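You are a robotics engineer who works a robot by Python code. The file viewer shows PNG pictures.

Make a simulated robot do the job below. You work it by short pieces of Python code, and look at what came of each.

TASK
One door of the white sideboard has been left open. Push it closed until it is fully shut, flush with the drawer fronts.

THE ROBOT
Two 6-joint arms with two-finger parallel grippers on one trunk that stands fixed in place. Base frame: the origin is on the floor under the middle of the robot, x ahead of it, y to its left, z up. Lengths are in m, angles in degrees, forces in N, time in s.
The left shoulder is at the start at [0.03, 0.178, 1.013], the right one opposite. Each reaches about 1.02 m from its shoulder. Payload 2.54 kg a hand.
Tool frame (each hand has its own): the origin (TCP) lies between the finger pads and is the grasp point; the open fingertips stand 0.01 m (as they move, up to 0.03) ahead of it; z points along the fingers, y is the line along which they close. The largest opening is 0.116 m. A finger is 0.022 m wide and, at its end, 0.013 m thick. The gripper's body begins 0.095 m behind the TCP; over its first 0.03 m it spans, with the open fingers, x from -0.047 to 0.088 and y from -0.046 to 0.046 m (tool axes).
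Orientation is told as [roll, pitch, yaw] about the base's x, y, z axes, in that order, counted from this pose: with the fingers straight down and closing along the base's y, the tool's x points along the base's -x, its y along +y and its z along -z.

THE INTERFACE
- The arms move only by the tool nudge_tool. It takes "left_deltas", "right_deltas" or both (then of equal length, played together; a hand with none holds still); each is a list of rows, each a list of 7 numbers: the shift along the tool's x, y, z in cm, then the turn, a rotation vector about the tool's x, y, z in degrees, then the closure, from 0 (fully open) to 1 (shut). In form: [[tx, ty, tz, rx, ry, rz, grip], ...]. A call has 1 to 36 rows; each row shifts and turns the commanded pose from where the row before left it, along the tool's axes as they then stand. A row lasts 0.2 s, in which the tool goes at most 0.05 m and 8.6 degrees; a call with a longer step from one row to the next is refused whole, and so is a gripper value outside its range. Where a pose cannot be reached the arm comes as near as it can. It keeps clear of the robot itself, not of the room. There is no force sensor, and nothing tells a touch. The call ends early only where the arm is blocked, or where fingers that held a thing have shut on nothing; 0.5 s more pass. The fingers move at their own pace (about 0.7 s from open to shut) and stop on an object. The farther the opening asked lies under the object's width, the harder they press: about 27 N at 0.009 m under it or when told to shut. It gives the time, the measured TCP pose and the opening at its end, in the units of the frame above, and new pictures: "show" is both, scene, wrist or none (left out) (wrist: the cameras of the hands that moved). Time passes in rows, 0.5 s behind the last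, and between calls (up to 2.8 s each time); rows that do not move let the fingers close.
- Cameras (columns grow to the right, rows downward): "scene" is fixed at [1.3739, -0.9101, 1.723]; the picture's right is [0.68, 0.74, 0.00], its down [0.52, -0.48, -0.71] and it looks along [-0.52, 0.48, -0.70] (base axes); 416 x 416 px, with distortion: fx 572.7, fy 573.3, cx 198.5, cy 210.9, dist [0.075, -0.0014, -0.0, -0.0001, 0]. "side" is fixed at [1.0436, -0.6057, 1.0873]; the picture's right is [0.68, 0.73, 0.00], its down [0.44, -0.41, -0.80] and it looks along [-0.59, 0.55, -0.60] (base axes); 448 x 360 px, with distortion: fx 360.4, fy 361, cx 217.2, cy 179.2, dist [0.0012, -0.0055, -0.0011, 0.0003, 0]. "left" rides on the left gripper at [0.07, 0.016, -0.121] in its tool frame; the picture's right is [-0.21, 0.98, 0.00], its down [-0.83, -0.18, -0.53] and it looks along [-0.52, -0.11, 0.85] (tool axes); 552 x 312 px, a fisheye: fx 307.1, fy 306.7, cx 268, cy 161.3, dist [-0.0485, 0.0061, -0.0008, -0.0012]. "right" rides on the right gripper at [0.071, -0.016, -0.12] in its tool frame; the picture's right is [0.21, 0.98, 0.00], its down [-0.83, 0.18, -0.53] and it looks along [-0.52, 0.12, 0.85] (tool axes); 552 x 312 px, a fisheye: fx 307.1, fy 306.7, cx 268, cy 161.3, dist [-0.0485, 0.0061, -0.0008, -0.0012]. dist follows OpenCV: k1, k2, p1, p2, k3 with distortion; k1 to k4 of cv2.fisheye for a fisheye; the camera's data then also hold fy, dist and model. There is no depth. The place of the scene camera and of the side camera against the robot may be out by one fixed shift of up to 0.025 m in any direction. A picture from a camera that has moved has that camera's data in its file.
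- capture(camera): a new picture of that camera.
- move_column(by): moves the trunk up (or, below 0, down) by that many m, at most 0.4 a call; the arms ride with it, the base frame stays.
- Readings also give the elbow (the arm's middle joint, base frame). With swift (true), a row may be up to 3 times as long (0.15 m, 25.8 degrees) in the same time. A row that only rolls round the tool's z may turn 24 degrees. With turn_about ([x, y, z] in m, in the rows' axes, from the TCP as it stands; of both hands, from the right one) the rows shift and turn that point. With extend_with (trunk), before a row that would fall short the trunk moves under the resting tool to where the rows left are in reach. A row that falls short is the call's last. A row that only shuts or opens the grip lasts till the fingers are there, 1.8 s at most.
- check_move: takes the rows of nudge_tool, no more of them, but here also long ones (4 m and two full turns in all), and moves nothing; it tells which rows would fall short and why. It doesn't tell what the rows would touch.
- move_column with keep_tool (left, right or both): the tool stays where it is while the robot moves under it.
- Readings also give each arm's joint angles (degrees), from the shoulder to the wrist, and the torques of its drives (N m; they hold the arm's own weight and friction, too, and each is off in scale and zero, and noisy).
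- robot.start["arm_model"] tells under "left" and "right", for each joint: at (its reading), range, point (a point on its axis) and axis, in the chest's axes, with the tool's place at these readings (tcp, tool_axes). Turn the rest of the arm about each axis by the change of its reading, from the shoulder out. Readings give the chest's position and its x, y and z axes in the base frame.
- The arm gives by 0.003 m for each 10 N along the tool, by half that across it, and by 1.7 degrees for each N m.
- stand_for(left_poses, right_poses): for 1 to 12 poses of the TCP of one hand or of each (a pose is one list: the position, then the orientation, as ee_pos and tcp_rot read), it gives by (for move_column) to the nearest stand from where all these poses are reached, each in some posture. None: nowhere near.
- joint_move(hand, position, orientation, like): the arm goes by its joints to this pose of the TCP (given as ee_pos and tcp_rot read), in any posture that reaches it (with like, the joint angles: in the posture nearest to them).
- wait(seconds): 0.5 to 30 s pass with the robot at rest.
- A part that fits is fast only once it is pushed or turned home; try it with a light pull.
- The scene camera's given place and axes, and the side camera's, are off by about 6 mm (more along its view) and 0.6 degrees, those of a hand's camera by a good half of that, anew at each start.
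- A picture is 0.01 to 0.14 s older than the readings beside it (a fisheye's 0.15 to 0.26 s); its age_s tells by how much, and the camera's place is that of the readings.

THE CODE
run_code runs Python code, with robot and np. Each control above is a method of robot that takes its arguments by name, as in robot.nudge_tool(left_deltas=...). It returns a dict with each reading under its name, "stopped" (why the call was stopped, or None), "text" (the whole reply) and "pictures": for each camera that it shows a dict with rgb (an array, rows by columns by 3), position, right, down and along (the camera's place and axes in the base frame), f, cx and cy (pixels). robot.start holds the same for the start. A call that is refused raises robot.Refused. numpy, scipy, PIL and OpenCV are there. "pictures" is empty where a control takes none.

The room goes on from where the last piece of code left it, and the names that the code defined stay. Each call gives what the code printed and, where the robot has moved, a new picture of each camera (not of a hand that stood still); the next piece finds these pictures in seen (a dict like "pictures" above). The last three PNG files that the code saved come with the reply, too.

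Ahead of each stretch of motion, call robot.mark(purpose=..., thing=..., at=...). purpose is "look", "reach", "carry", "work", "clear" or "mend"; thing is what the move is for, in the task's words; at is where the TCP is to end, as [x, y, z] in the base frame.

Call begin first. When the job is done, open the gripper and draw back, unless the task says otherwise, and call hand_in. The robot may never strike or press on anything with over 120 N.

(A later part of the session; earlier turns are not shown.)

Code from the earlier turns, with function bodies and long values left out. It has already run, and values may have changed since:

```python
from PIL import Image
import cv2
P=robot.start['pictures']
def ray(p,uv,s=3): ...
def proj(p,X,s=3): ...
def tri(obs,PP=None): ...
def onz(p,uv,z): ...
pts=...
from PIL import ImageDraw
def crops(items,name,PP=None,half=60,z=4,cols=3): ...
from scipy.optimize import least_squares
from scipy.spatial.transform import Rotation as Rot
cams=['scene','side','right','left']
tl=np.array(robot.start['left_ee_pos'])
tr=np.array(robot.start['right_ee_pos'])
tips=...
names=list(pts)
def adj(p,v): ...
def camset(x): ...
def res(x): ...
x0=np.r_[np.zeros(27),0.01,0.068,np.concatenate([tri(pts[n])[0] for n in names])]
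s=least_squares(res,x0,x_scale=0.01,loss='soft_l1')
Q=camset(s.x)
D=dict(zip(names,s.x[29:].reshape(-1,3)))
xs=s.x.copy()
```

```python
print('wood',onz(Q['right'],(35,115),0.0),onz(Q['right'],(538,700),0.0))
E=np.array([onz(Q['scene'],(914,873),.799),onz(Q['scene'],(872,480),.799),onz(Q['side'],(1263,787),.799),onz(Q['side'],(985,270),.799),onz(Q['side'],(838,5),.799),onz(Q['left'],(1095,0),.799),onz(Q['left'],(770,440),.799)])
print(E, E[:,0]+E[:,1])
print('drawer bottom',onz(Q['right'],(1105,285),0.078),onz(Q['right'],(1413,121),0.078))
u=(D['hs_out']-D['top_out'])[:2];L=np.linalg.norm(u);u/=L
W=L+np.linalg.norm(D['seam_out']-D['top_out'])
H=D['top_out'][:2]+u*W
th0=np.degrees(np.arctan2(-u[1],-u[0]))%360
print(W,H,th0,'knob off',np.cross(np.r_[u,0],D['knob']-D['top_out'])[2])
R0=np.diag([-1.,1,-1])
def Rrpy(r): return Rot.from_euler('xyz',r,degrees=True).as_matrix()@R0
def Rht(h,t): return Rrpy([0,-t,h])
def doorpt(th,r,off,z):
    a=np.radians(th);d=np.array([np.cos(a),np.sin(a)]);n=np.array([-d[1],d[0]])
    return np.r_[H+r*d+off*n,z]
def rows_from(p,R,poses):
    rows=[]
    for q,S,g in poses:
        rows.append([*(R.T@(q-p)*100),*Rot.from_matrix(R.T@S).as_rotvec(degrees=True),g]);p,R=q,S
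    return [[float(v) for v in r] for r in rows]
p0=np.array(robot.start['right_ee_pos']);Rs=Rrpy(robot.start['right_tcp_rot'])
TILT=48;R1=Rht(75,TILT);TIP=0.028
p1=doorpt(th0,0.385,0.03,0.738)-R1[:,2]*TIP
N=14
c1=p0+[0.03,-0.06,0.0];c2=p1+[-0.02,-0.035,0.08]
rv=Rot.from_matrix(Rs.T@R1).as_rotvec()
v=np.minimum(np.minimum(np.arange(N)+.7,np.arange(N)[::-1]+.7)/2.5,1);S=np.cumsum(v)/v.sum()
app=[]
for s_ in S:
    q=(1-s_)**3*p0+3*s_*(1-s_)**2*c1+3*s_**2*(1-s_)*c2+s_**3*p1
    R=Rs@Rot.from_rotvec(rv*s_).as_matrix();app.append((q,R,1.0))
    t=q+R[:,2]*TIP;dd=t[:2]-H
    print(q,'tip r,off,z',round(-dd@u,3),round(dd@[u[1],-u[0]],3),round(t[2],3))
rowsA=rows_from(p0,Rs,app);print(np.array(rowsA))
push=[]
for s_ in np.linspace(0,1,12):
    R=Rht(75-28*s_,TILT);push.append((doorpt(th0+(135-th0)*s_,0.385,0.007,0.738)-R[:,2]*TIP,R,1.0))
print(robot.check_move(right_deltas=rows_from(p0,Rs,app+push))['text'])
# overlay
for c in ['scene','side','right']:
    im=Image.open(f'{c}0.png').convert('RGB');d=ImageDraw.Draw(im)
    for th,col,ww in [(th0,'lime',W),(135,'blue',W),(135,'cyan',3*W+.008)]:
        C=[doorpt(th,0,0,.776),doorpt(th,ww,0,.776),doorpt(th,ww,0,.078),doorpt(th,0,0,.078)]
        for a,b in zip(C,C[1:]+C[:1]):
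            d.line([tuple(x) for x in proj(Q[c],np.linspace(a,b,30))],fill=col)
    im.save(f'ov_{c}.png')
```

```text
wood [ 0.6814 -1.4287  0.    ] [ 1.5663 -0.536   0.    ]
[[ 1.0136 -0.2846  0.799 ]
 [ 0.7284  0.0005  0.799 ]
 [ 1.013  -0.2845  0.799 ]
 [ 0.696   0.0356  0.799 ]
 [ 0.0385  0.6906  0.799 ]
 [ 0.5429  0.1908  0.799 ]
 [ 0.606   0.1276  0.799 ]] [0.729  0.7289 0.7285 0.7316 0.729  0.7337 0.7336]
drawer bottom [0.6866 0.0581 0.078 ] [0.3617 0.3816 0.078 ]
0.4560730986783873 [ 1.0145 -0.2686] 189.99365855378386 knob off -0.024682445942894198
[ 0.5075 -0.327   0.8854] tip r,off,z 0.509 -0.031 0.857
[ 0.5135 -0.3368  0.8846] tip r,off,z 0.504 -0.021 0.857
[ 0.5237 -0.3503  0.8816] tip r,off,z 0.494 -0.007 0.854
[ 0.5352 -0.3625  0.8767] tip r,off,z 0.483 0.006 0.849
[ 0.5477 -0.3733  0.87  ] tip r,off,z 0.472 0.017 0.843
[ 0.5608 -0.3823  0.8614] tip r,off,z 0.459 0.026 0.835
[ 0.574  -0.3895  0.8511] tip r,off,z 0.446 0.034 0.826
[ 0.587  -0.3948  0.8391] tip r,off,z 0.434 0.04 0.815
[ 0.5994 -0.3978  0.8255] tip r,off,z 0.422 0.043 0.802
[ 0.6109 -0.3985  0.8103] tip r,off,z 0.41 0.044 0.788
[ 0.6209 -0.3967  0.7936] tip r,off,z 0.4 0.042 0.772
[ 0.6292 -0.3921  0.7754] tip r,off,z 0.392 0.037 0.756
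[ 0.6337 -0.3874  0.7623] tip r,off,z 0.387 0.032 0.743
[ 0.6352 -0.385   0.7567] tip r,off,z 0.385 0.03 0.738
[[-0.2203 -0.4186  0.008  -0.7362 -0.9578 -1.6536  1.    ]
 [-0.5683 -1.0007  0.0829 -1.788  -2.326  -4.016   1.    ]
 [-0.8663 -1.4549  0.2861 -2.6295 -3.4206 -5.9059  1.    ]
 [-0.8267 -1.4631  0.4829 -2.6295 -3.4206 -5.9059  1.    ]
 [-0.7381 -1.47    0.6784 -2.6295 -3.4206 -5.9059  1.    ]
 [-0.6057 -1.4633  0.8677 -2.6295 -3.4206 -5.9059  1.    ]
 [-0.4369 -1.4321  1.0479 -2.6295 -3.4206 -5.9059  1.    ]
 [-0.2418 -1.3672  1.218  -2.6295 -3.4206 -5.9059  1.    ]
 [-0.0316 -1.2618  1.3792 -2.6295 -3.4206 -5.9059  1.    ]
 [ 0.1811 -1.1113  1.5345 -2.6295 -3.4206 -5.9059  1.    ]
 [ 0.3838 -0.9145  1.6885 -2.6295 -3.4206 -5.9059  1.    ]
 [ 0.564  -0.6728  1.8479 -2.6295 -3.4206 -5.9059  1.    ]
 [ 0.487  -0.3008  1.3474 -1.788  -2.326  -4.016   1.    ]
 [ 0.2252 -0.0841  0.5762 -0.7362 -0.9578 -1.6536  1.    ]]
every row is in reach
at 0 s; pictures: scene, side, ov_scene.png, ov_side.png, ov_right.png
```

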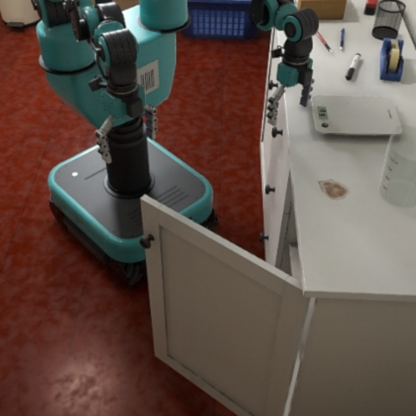

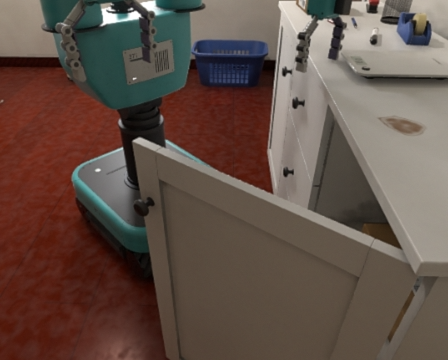

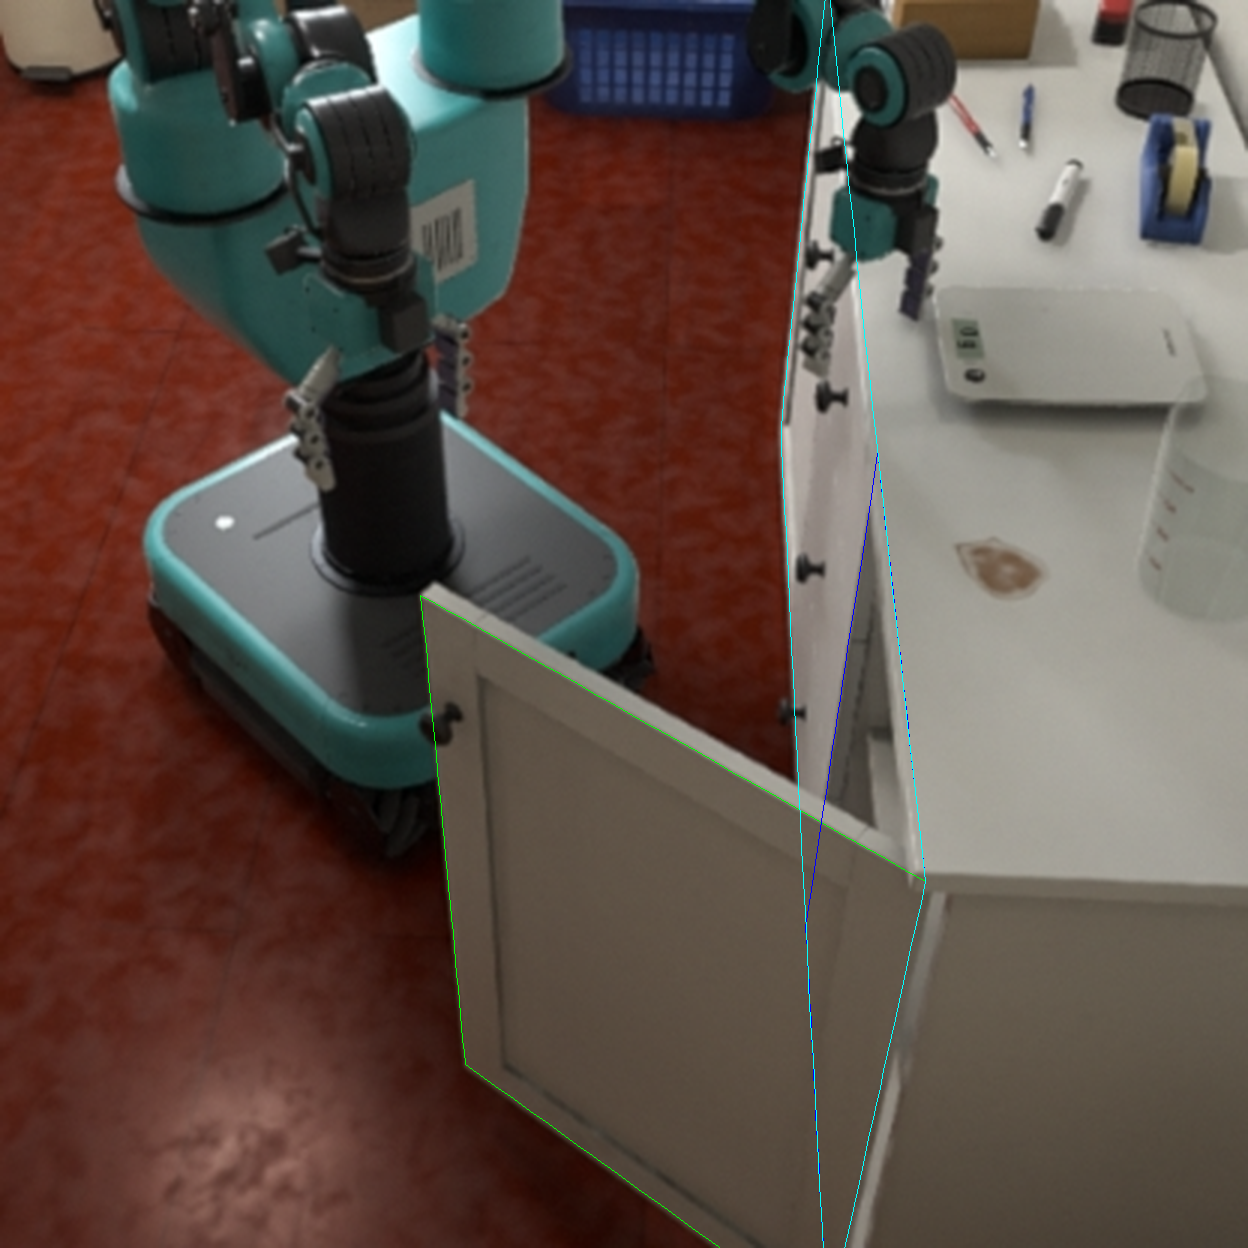

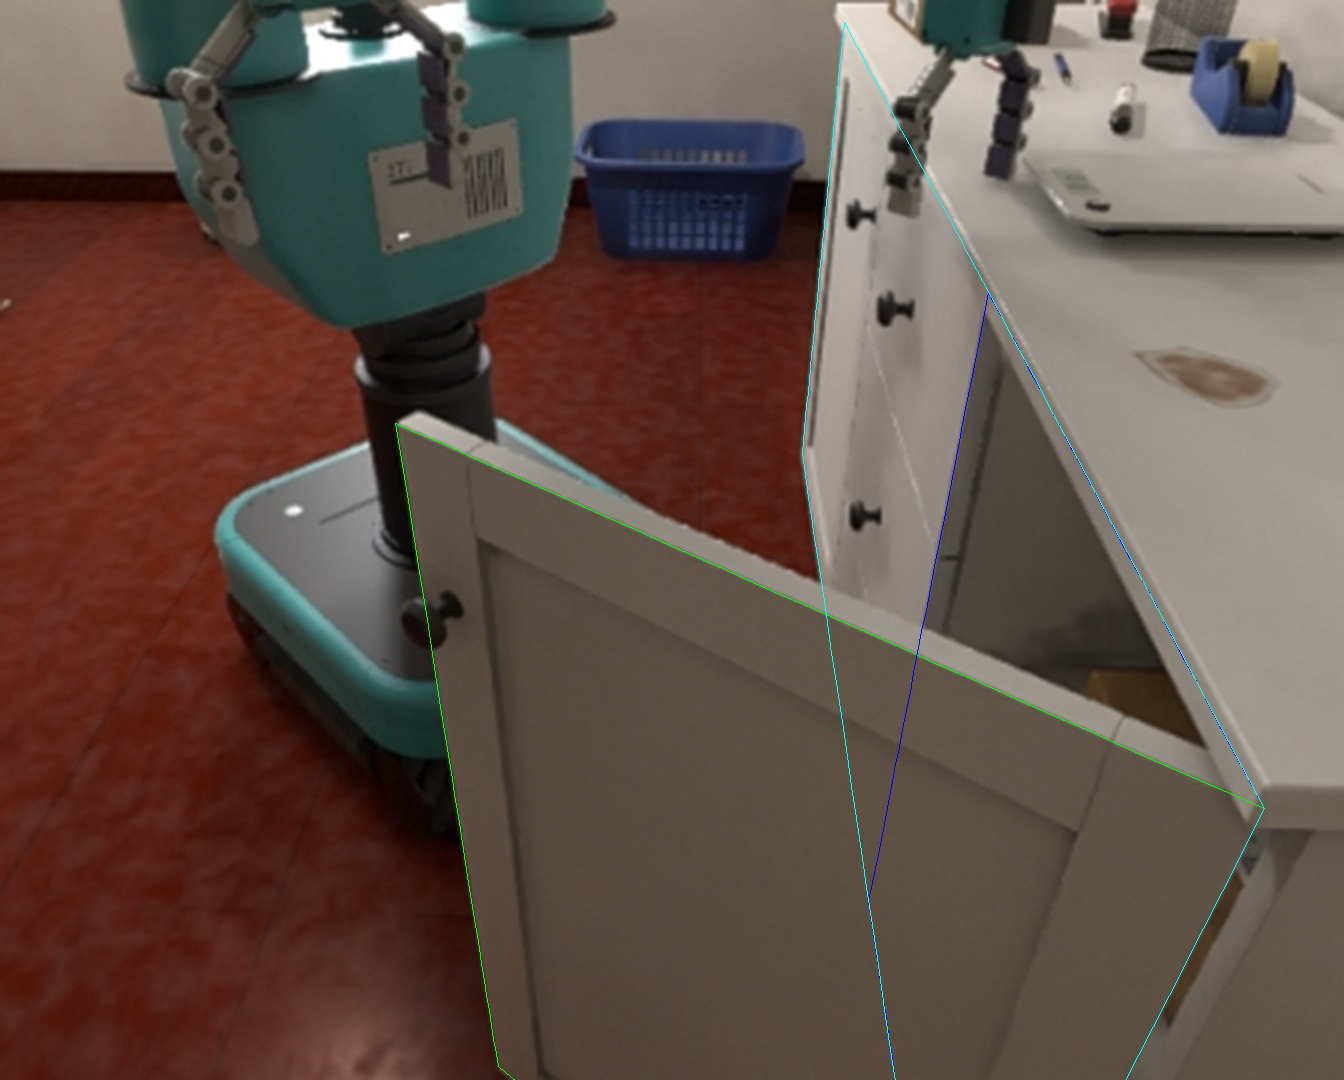

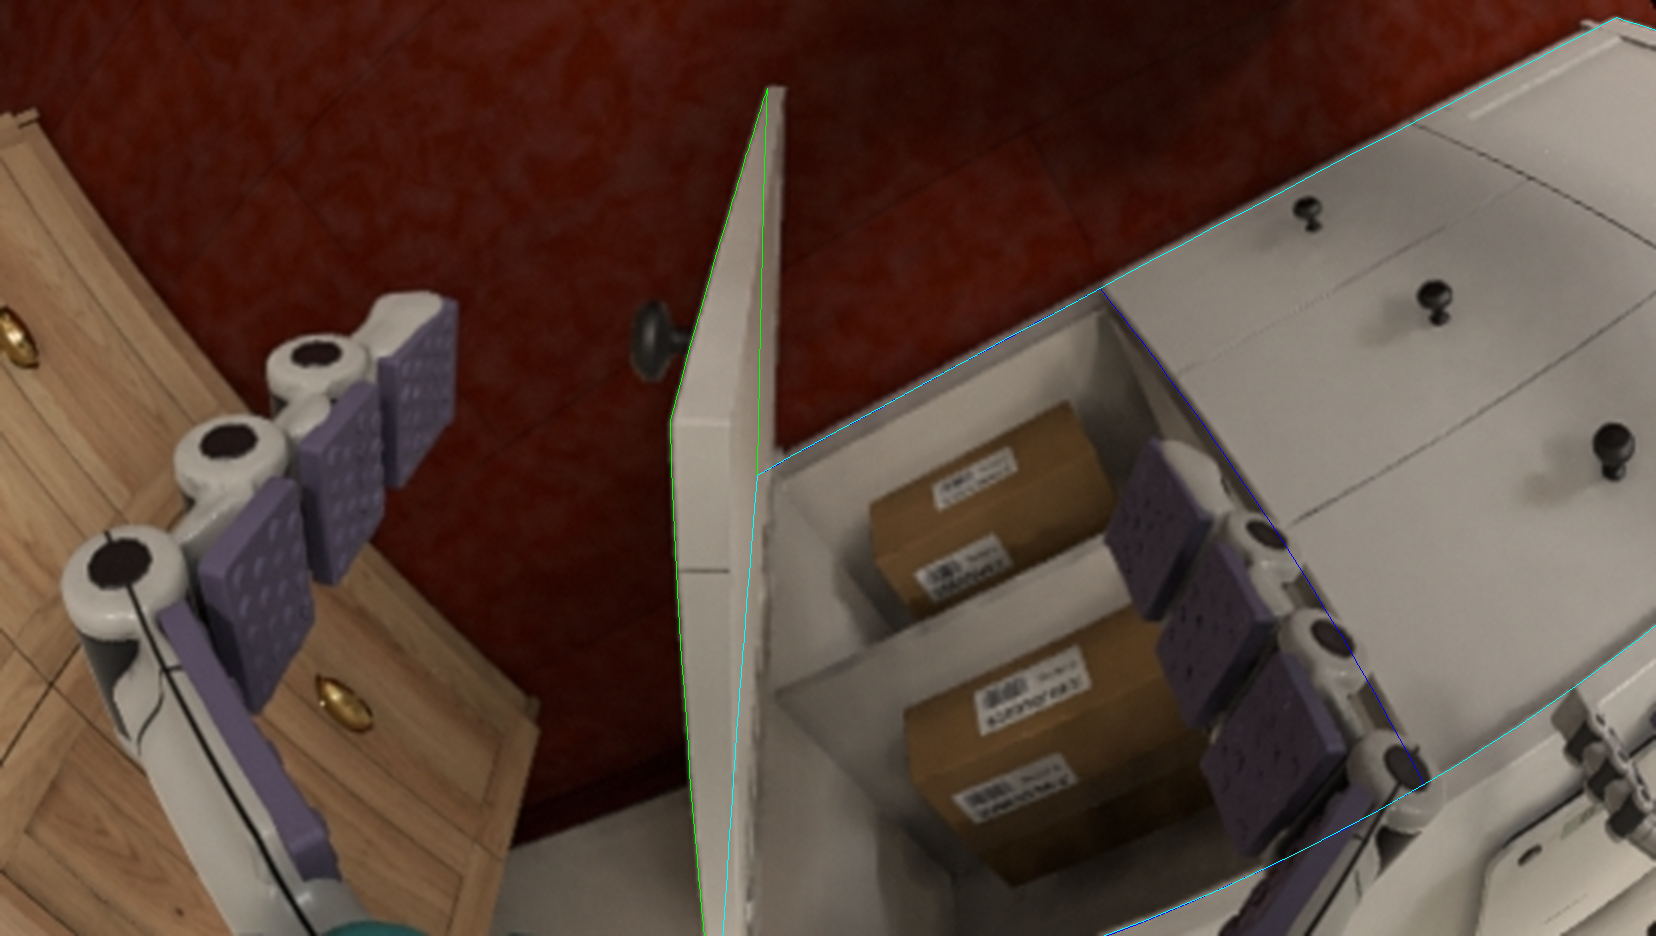

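```python
robot.mark(purpose='reach',thing='open door of the white sideboard',at=[float(v) for v in p1])
r1=robot.nudge_tool(right_deltas=rowsA,show='both')
print(r1['text'])
def fixed(pics):
    out={}
    for i,c in enumerate(['scene','side']):
        if c in pics:
            q=dict(Q[c]);q['rgb']=pics[c]['rgb'];out[c]=q
    for c in ['right','left']:
        if c in pics:
            A0=np.stack([P[c][k] for k in ['right','down','along']],1);A1=np.stack([pics[c][k] for k in ['right','down','along']],1)
            T=A1@A0.T;i=cams.index(c);v=xs[6*i:6*i+6]
            out[c]=adj(pics[c],np.r_[T@v[:3],T@v[3:]])
    return out
def save(PP,tag):
    for k,p in PP.items():
        im=Image.fromarray(p['rgb']); im.resize((im.width*3,im.height*3),Image.LANCZOS).save(f'{k}{tag}.png')
Q1=fixed(r1['pictures']);save(Q1,1)
```

```text
t: 4.1
left_ee_pos: [0.6025, 0.1344, 0.8141]
left_tcp_rot: [0.1, 0.2, 0.0]
left_opening: 0.1159
left_joint angles: [-4.3, 40.4, 0.0, 132.3, 0.0, 89.9, 4.3]
left_joint torques: [0.91, -32.28, 0.66, -10.18, 0.04, 0.21, 0.05]
left_elbow: [0.26, 0.1622, 1.2831]
right_ee_pos: [0.6348, -0.3843, 0.7592]
right_tcp_rot: [0.0, -48.2, 75.4]
right_opening: 0.0
right_joint angles: [34.5, 68.5, 0.0, 131.5, 46.5, 104.4, -103.7]
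right_joint torques: [0.59, -30.76, 0.46, -10.27, 1.23, 0.31, -0.31]
right_elbow: [0.306, -0.3629, 1.1439]
right joints allow a turn about the tool's z of: [270.0, -60.0]
trunk travel left (down, up): [-0.061, 0.479]
chest position: [0.0047, -0.0018, 1.0123]
chest axes: [[1.0, 0.0, -0.0036], [0.0, 1.0, 0.0013], [0.0036, -0.0013, 1.0]]
at 4 s; pictures: scene, right, side, scene1.png, right1.png
```

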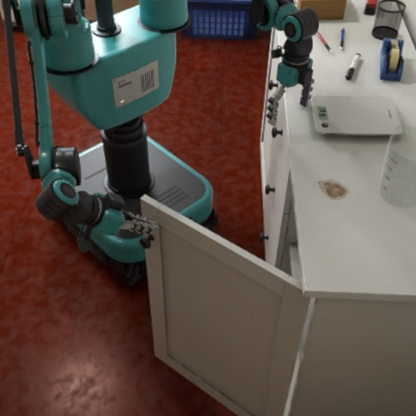

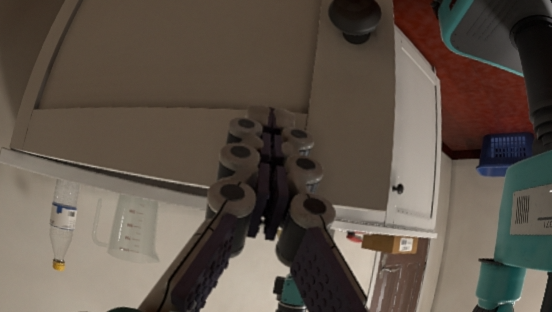

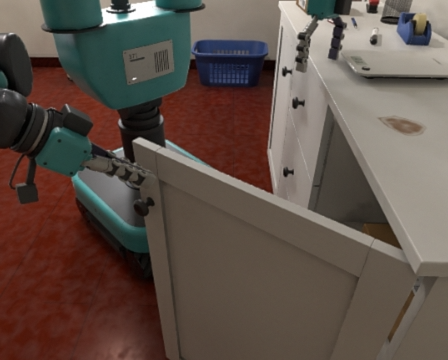

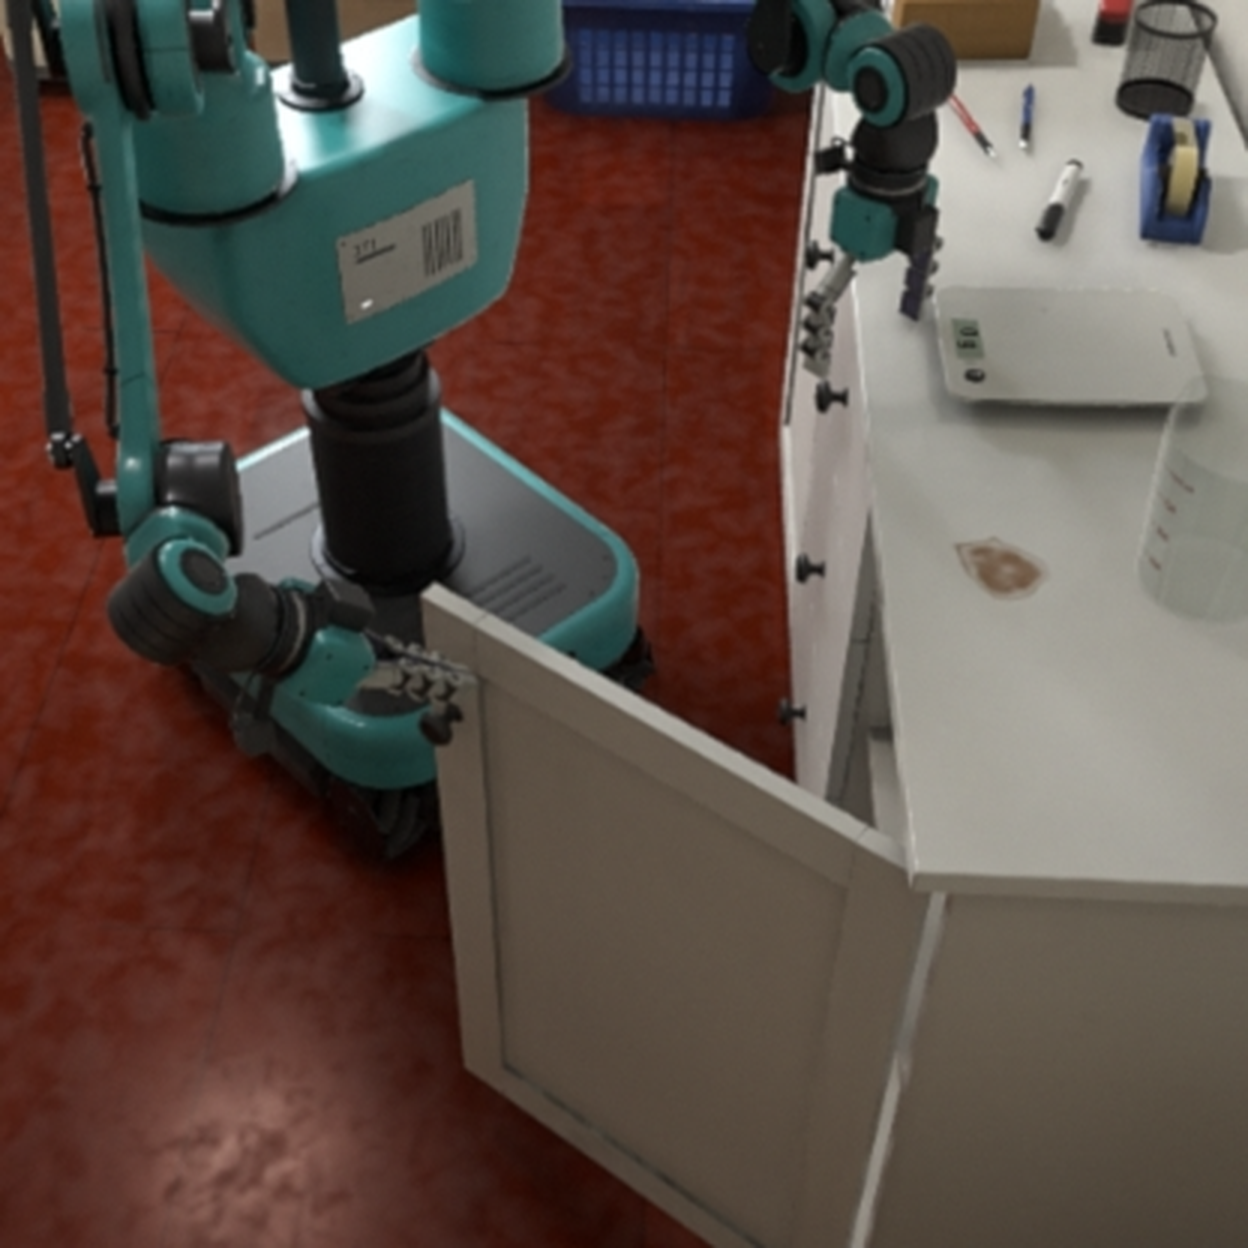

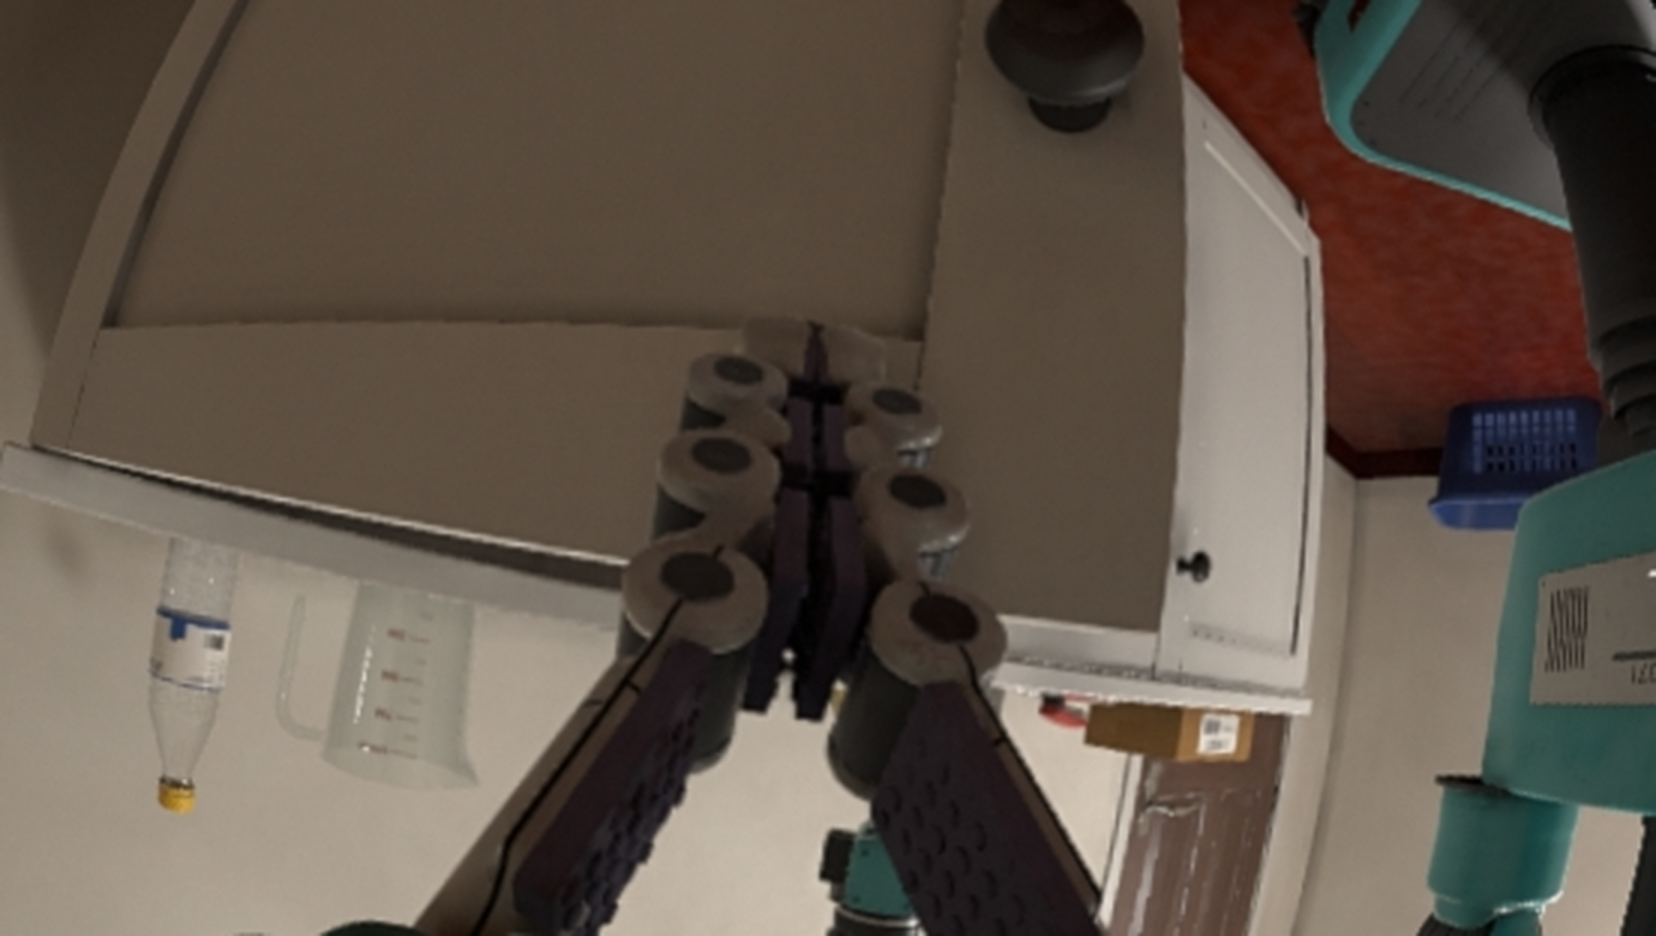

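```python
pm=np.array(r1['right_ee_pos']);Rm=Rrpy(r1['right_tcp_rot'])
Q1=fixed(seen);save(Q1,1)
for z in [0.01,0.015,0.02,0.025,0.03]:
    print(z,proj(Q1['right'],pm+Rm@[0.011,0,z]).round(),proj(Q1['side'],[pm+Rm@[-0.011,0,z],pm+Rm@[0.011,-0.012,z]]).round().tolist(),proj(Q1['scene'],pm+Rm@[-0.011,0,z]).round())
print(proj(Q1['right'],[D['top_out'],D['knob'],D['k4'],doorpt(th0,0,0,.776),doorpt(th0,W-.055,0,.721)]))
print(seen['right']['position'],r1['pictures']['right']['position'])
crops([('scene',(450,680)),('side',(430,535)),('right',(815,350))],'a.png',PP=Q1)
```

```text
0.01 [[808. 358.]] [[440.0, 516.0], [424.0, 561.0]] [[459. 672.]]
0.015 [[808. 346.]] [[447.0, 519.0], [432.0, 564.0]] [[463. 673.]]
0.02 [[808. 334.]] [[454.0, 522.0], [439.0, 567.0]] [[468. 675.]]
0.025 [[808. 322.]] [[462.0, 525.0], [447.0, 570.0]] [[473. 676.]]
0.03 [[808. 312.]] [[469.0, 529.0], [454.0, 573.0]] [[477. 677.]]
[[1158.7595  632.1015]
 [1064.6158   34.11  ]
 [1200.574   569.7428]
 [  26.4927  441.2186]
 [ 921.2735  334.3416]]
[ 0.6145 -0.5217  0.7877] [ 0.6145 -0.5217  0.7877]
at 4 s; pictures: right1.png, left1.png, a.png
```

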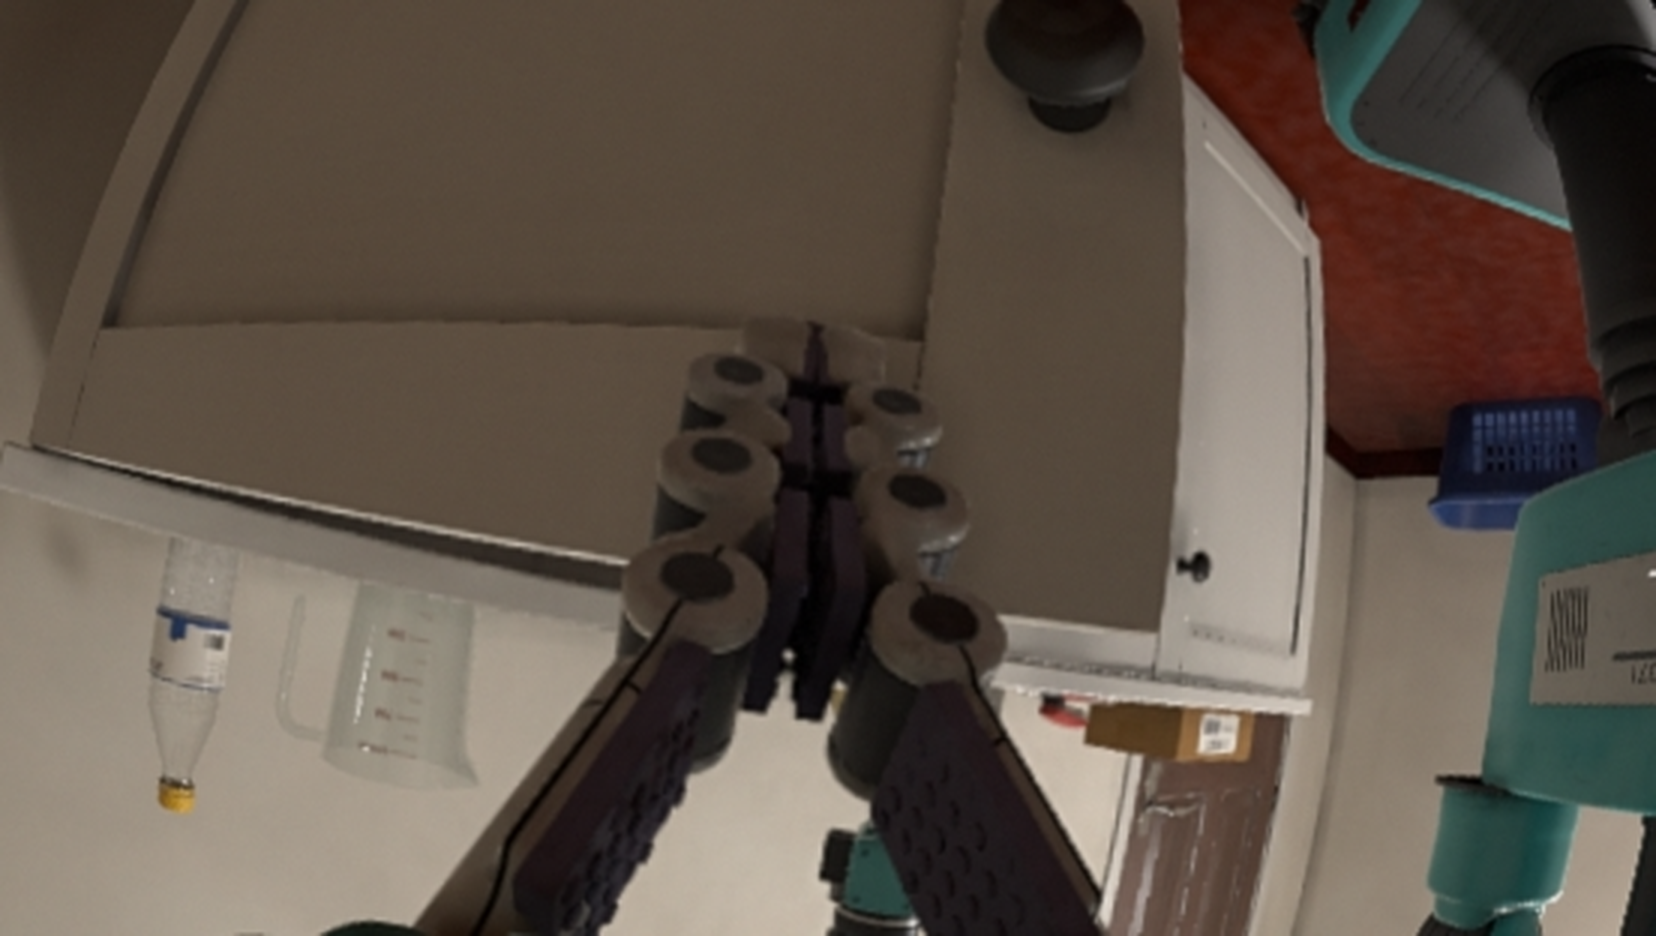

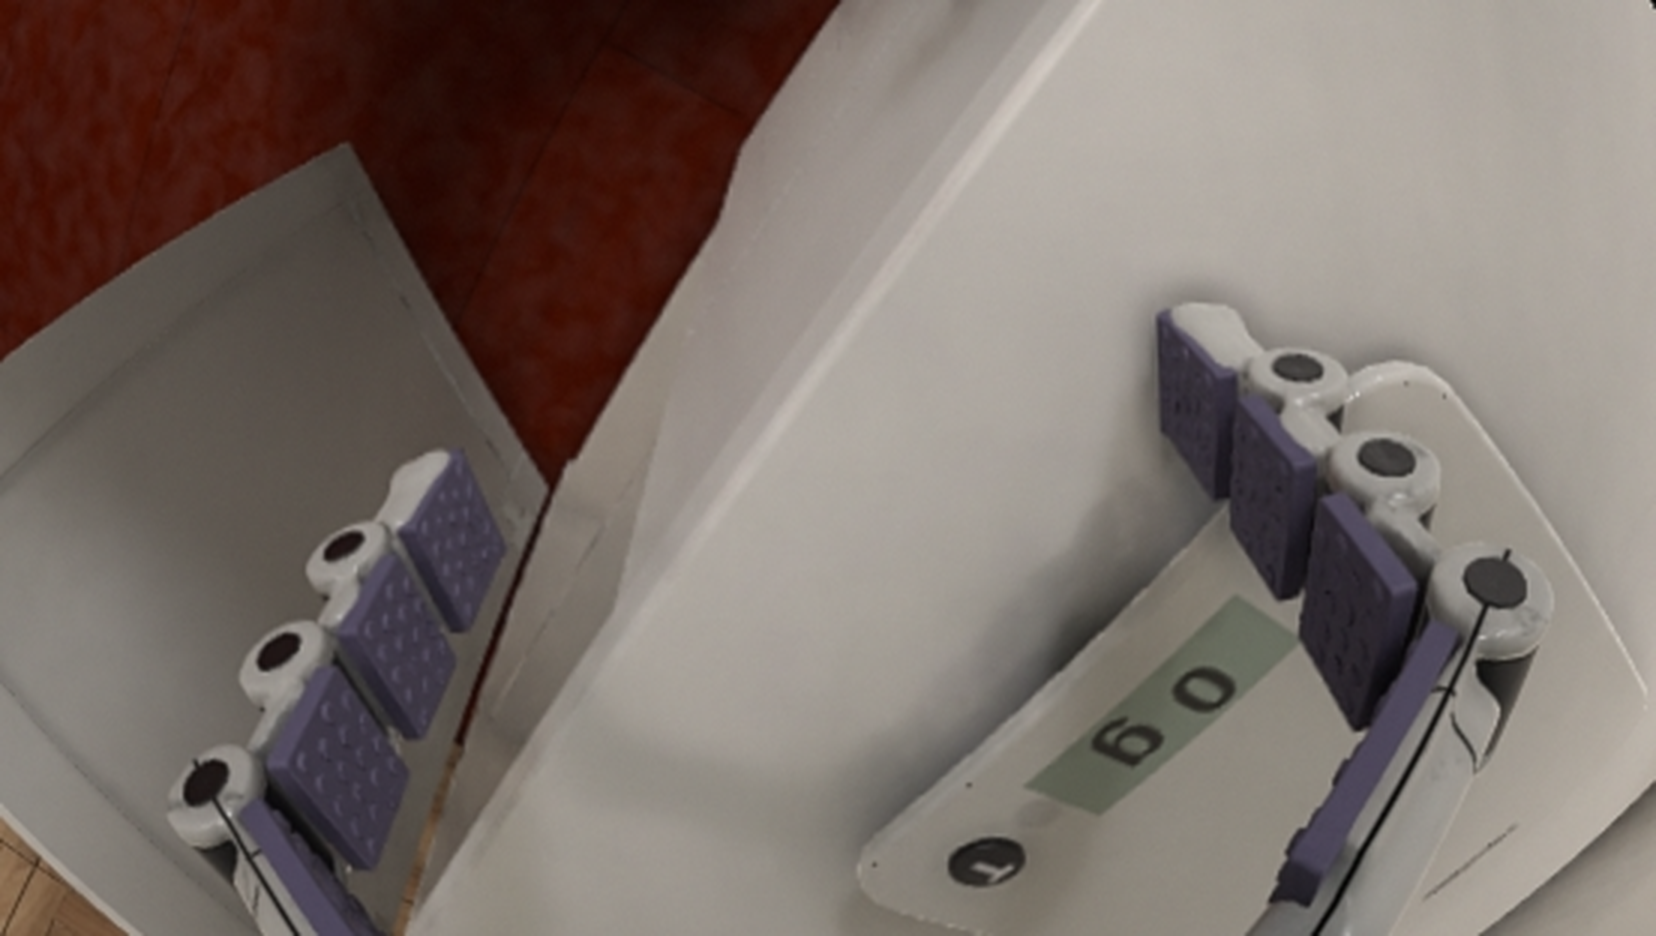

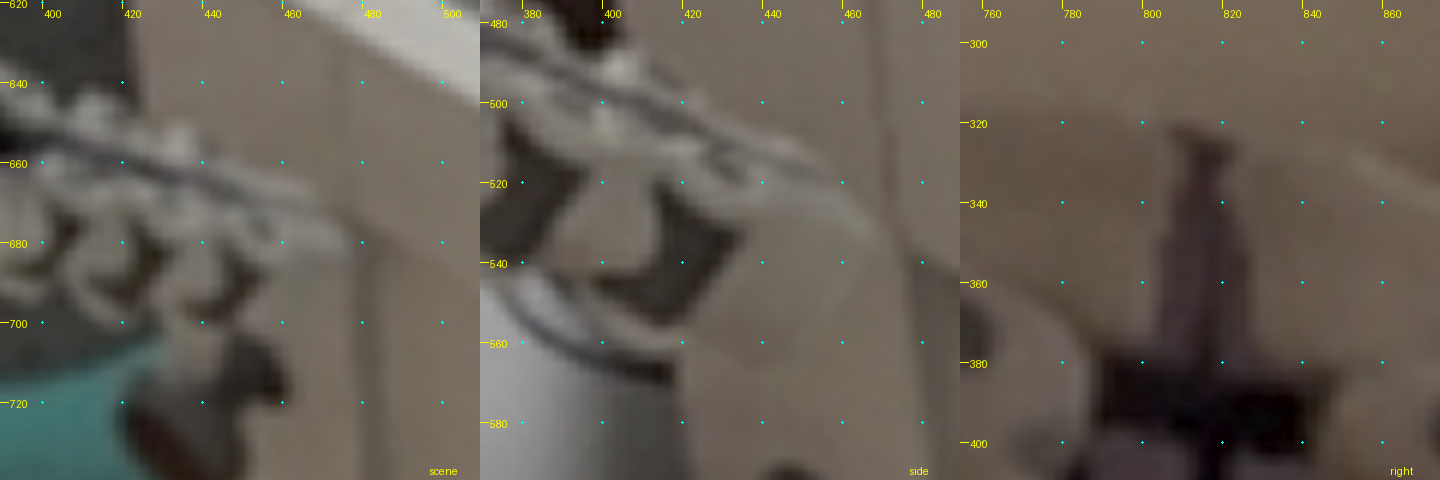

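```python
RR=0.385;Larc=RR*np.radians(th0-135);L0=0.024;OV=0.002
Ltot=L0+Larc+OV
def pose_at(l):
    if l<L0: th,off=th0,0.03-l
    elif l<L0+Larc: th,off=th0-np.degrees((l-L0)/RR),0.006
    else: th,off=135,0.006-(l-L0-Larc)
    R=Rht(75-30*l/Ltot,TILT)
    return doorpt(th,RR,off,0.738)-R[:,2]*TIP,R,1.0
v=np.array([6,9,10,11,14,18]+[22]*12+[19,16,13,10,7,5,4,3,2],float)
ls=np.cumsum(v)/v.sum()*Ltot
push=[pose_at(l) for l in ls]
rowsP=rows_from(p1,R1,push)
print(Ltot,v.sum(),push[-1][0])
ck=robot.check_move(right_deltas=rowsP)['text'];print(ck)
if 'every row' in ck:
    robot.mark(purpose='work',thing='open door of the white sideboard',at=[float(x) for x in push[-1][0]])
    r2=robot.nudge_tool(right_deltas=rowsP,show='both')
    print(r2['text'])
    Q2=fixed(r2['pictures']);save(Q2,2)
```

```text
0.39553085765021256 411.0 [ 0.7247 -0.0139  0.7567]
every row is in reach
t: 9.8
left_ee_pos: [0.6022, 0.135, 0.8141]
left_tcp_rot: [0.0, 0.2, 0.0]
left_opening: 0.1159
left_joint angles: [-4.3, 40.4, 0.0, 132.3, 0.0, 89.9, 4.3]
left_joint torques: [1.07, -31.94, 1.22, -10.68, 0.16, 0.1, 0.08]
left_elbow: [0.26, 0.1622, 1.2831]
right_ee_pos: [0.7207, -0.0134, 0.7598]
right_tcp_rot: [-0.3, -47.8, 45.7]
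right_opening: 0.0
right_joint angles: [-3.7, 56.5, 0.0, 149.3, 36.2, 56.2, -53.3]
right_joint torques: [-0.34, -26.82, 0.38, -10.82, 1.17, -1.32, -0.28]
right_elbow: [0.3233, -0.1591, 1.2088]
right joints allow a turn about the tool's z of: [220.0, -120.0]
trunk travel left (down, up): [-0.061, 0.479]
chest position: [0.0029, -0.0005, 1.0115]
chest axes: [[1.0, -0.0001, -0.0034], [0.0001, 1.0, 0.0002], [0.0034, -0.0002, 1.0]]
at 10 s; pictures: scene, right, side, scene2.png, right2.png
```

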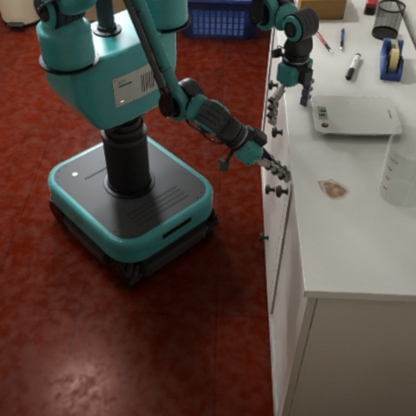

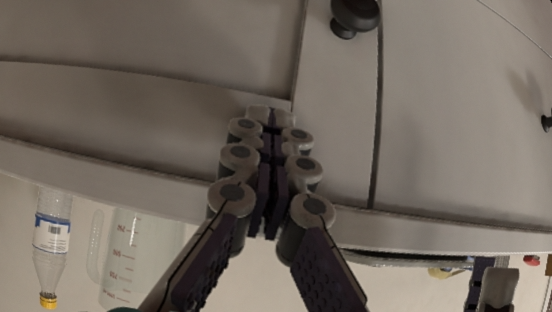

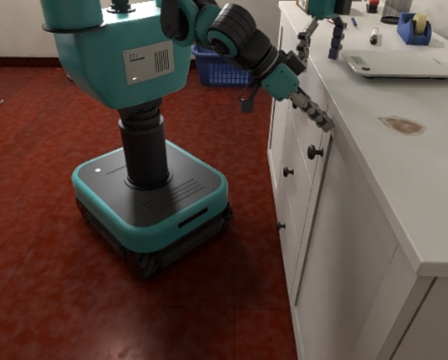

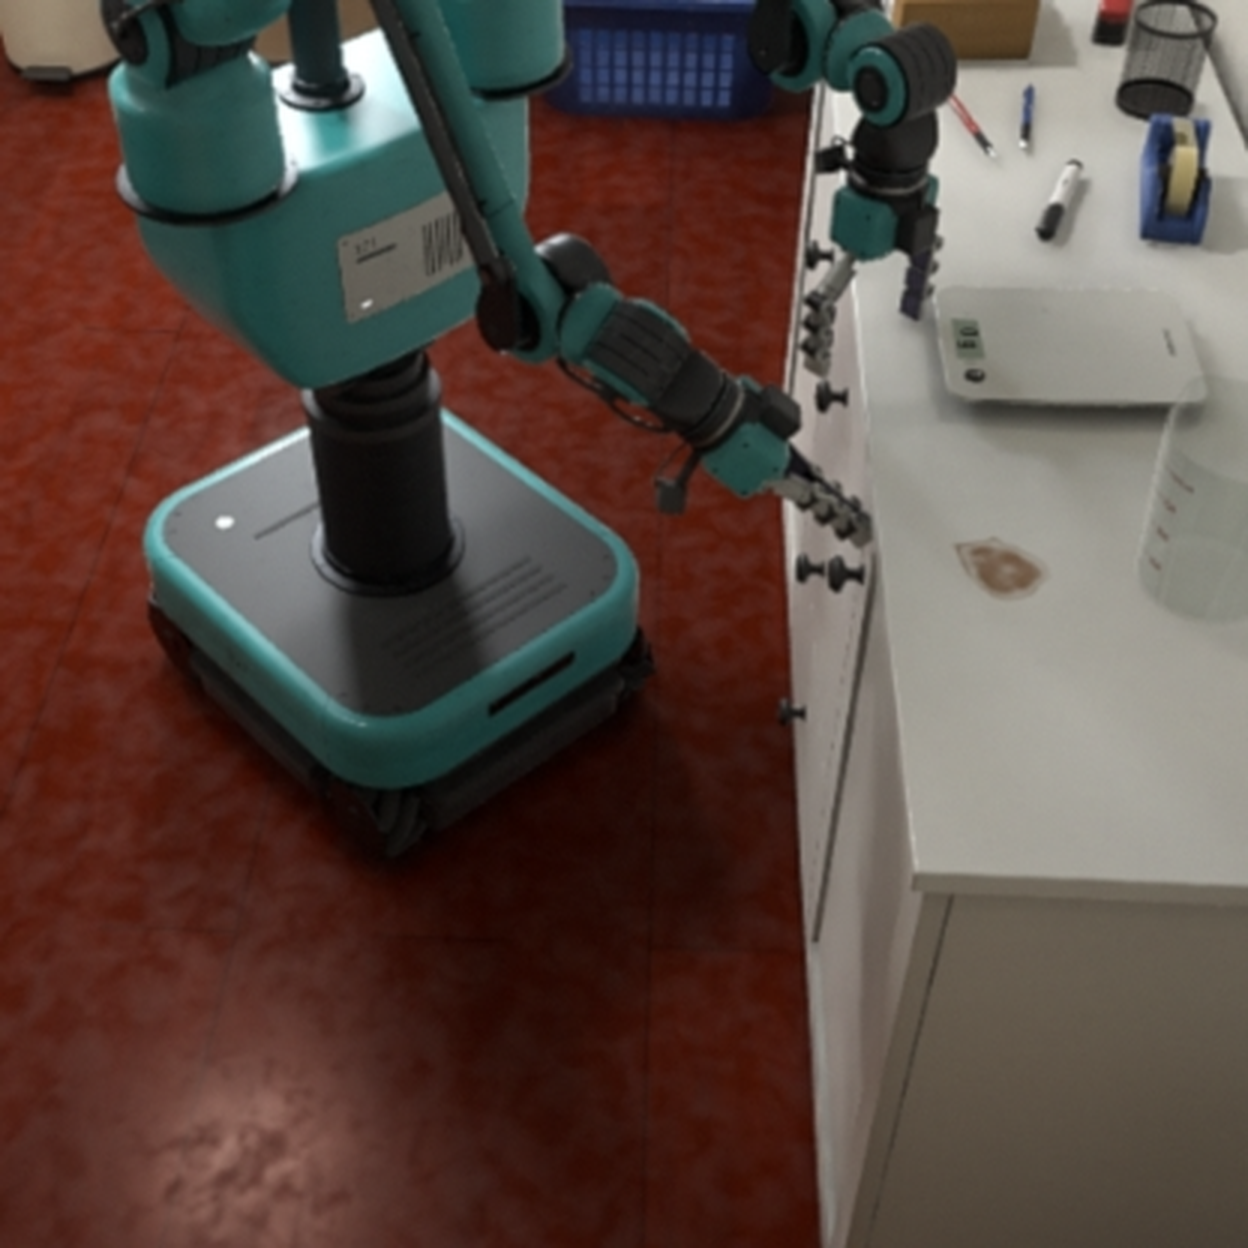

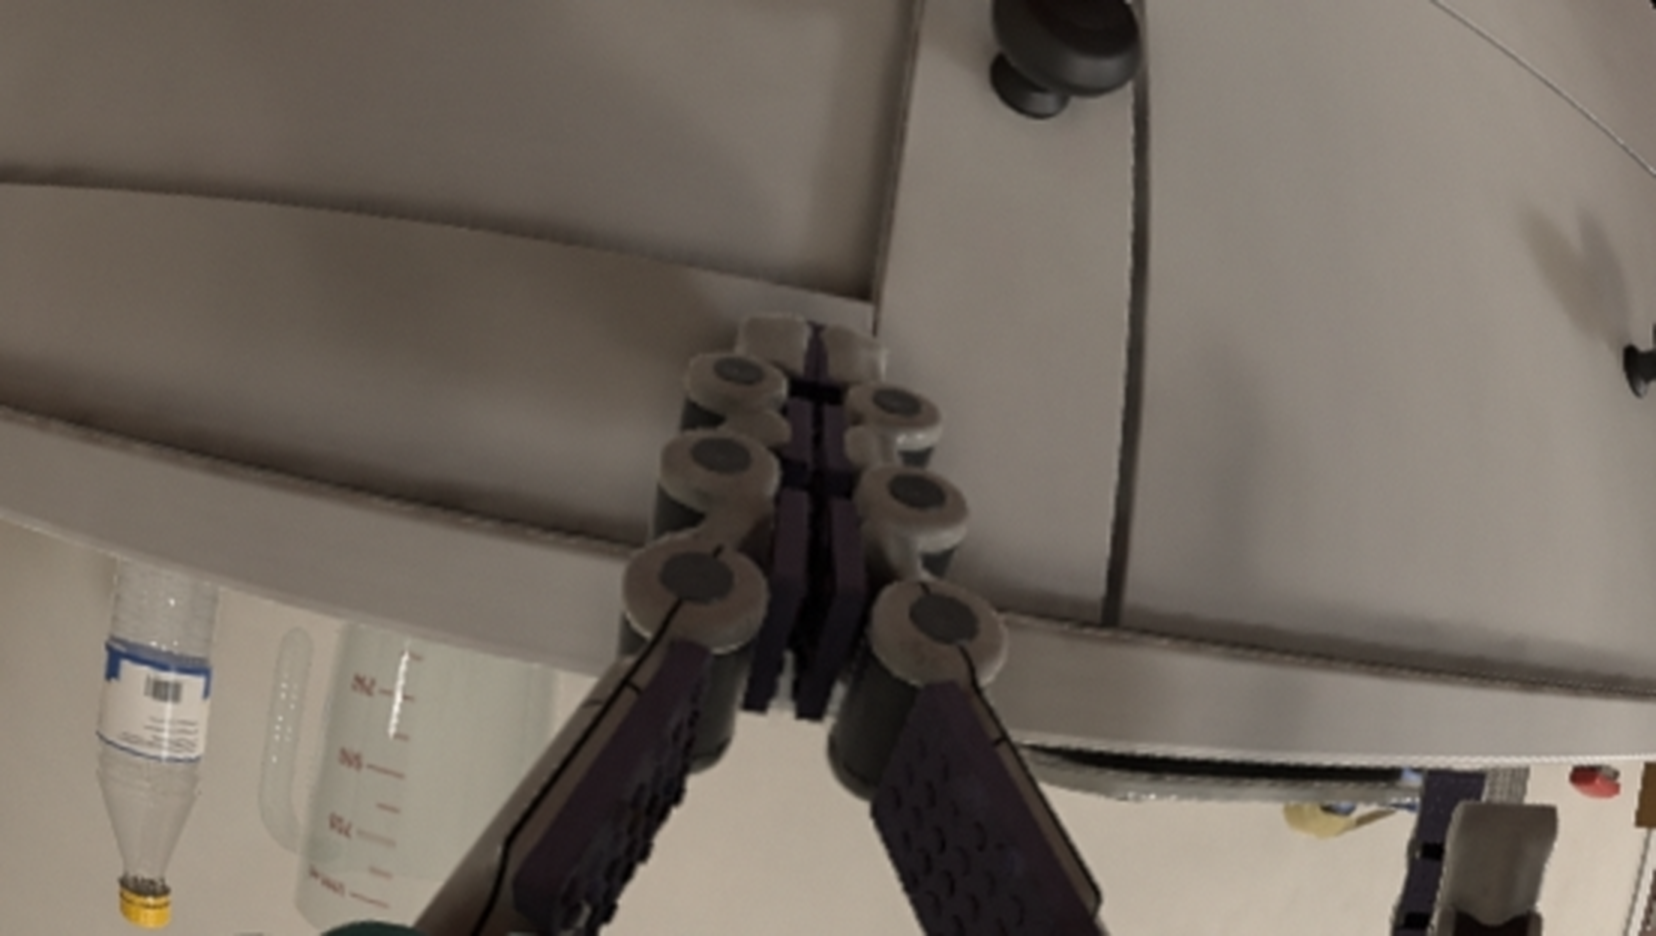

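```python
Q2=fixed(seen)
for th in [135,135.5,136,137]:
    k=doorpt(th,W-0.0267,0.0247,0.6584)
    print(th,[(c,proj(Q2[c],k).round(1).tolist()) for c in ['scene','side','right']])
for c in ['side']:
    im=Image.fromarray(Q2[c]['rgb']); im.resize((im.width*3,im.height*3),Image.LANCZOS).save('side2.png')
crops([('scene',(830,570)),('side',(950,455)),('side',(890,310)),('side',(1270,840)),('side',(870,800)),('right',(1115,600))],'a.png',PP=Q2)
im=Image.fromarray(robot.capture(camera='left')['pictures']['left']['rgb']); im.resize((im.width*3,im.height*3),Image.LANCZOS).save('left2.png')
```

```text
135 [('scene', [[836.7, 573.3]]), ('side', [[933.7, 456.0]]), ('right', [[1065.9, 16.9]])]
135.5 [('scene', [[832.5, 573.4]]), ('side', [[928.7, 456.1]]), ('right', [[1071.7, 6.5]])]
136 [('scene', [[828.4, 573.4]]), ('side', [[923.7, 456.2]]), ('right', [[1077.4, -4.1]])]
137 [('scene', [[820.1, 573.6]]), ('side', [[913.8, 456.4]]), ('right', [[1088.9, -26.4]])]
at 10 s; pictures: side2.png, a.png, left2.png
```

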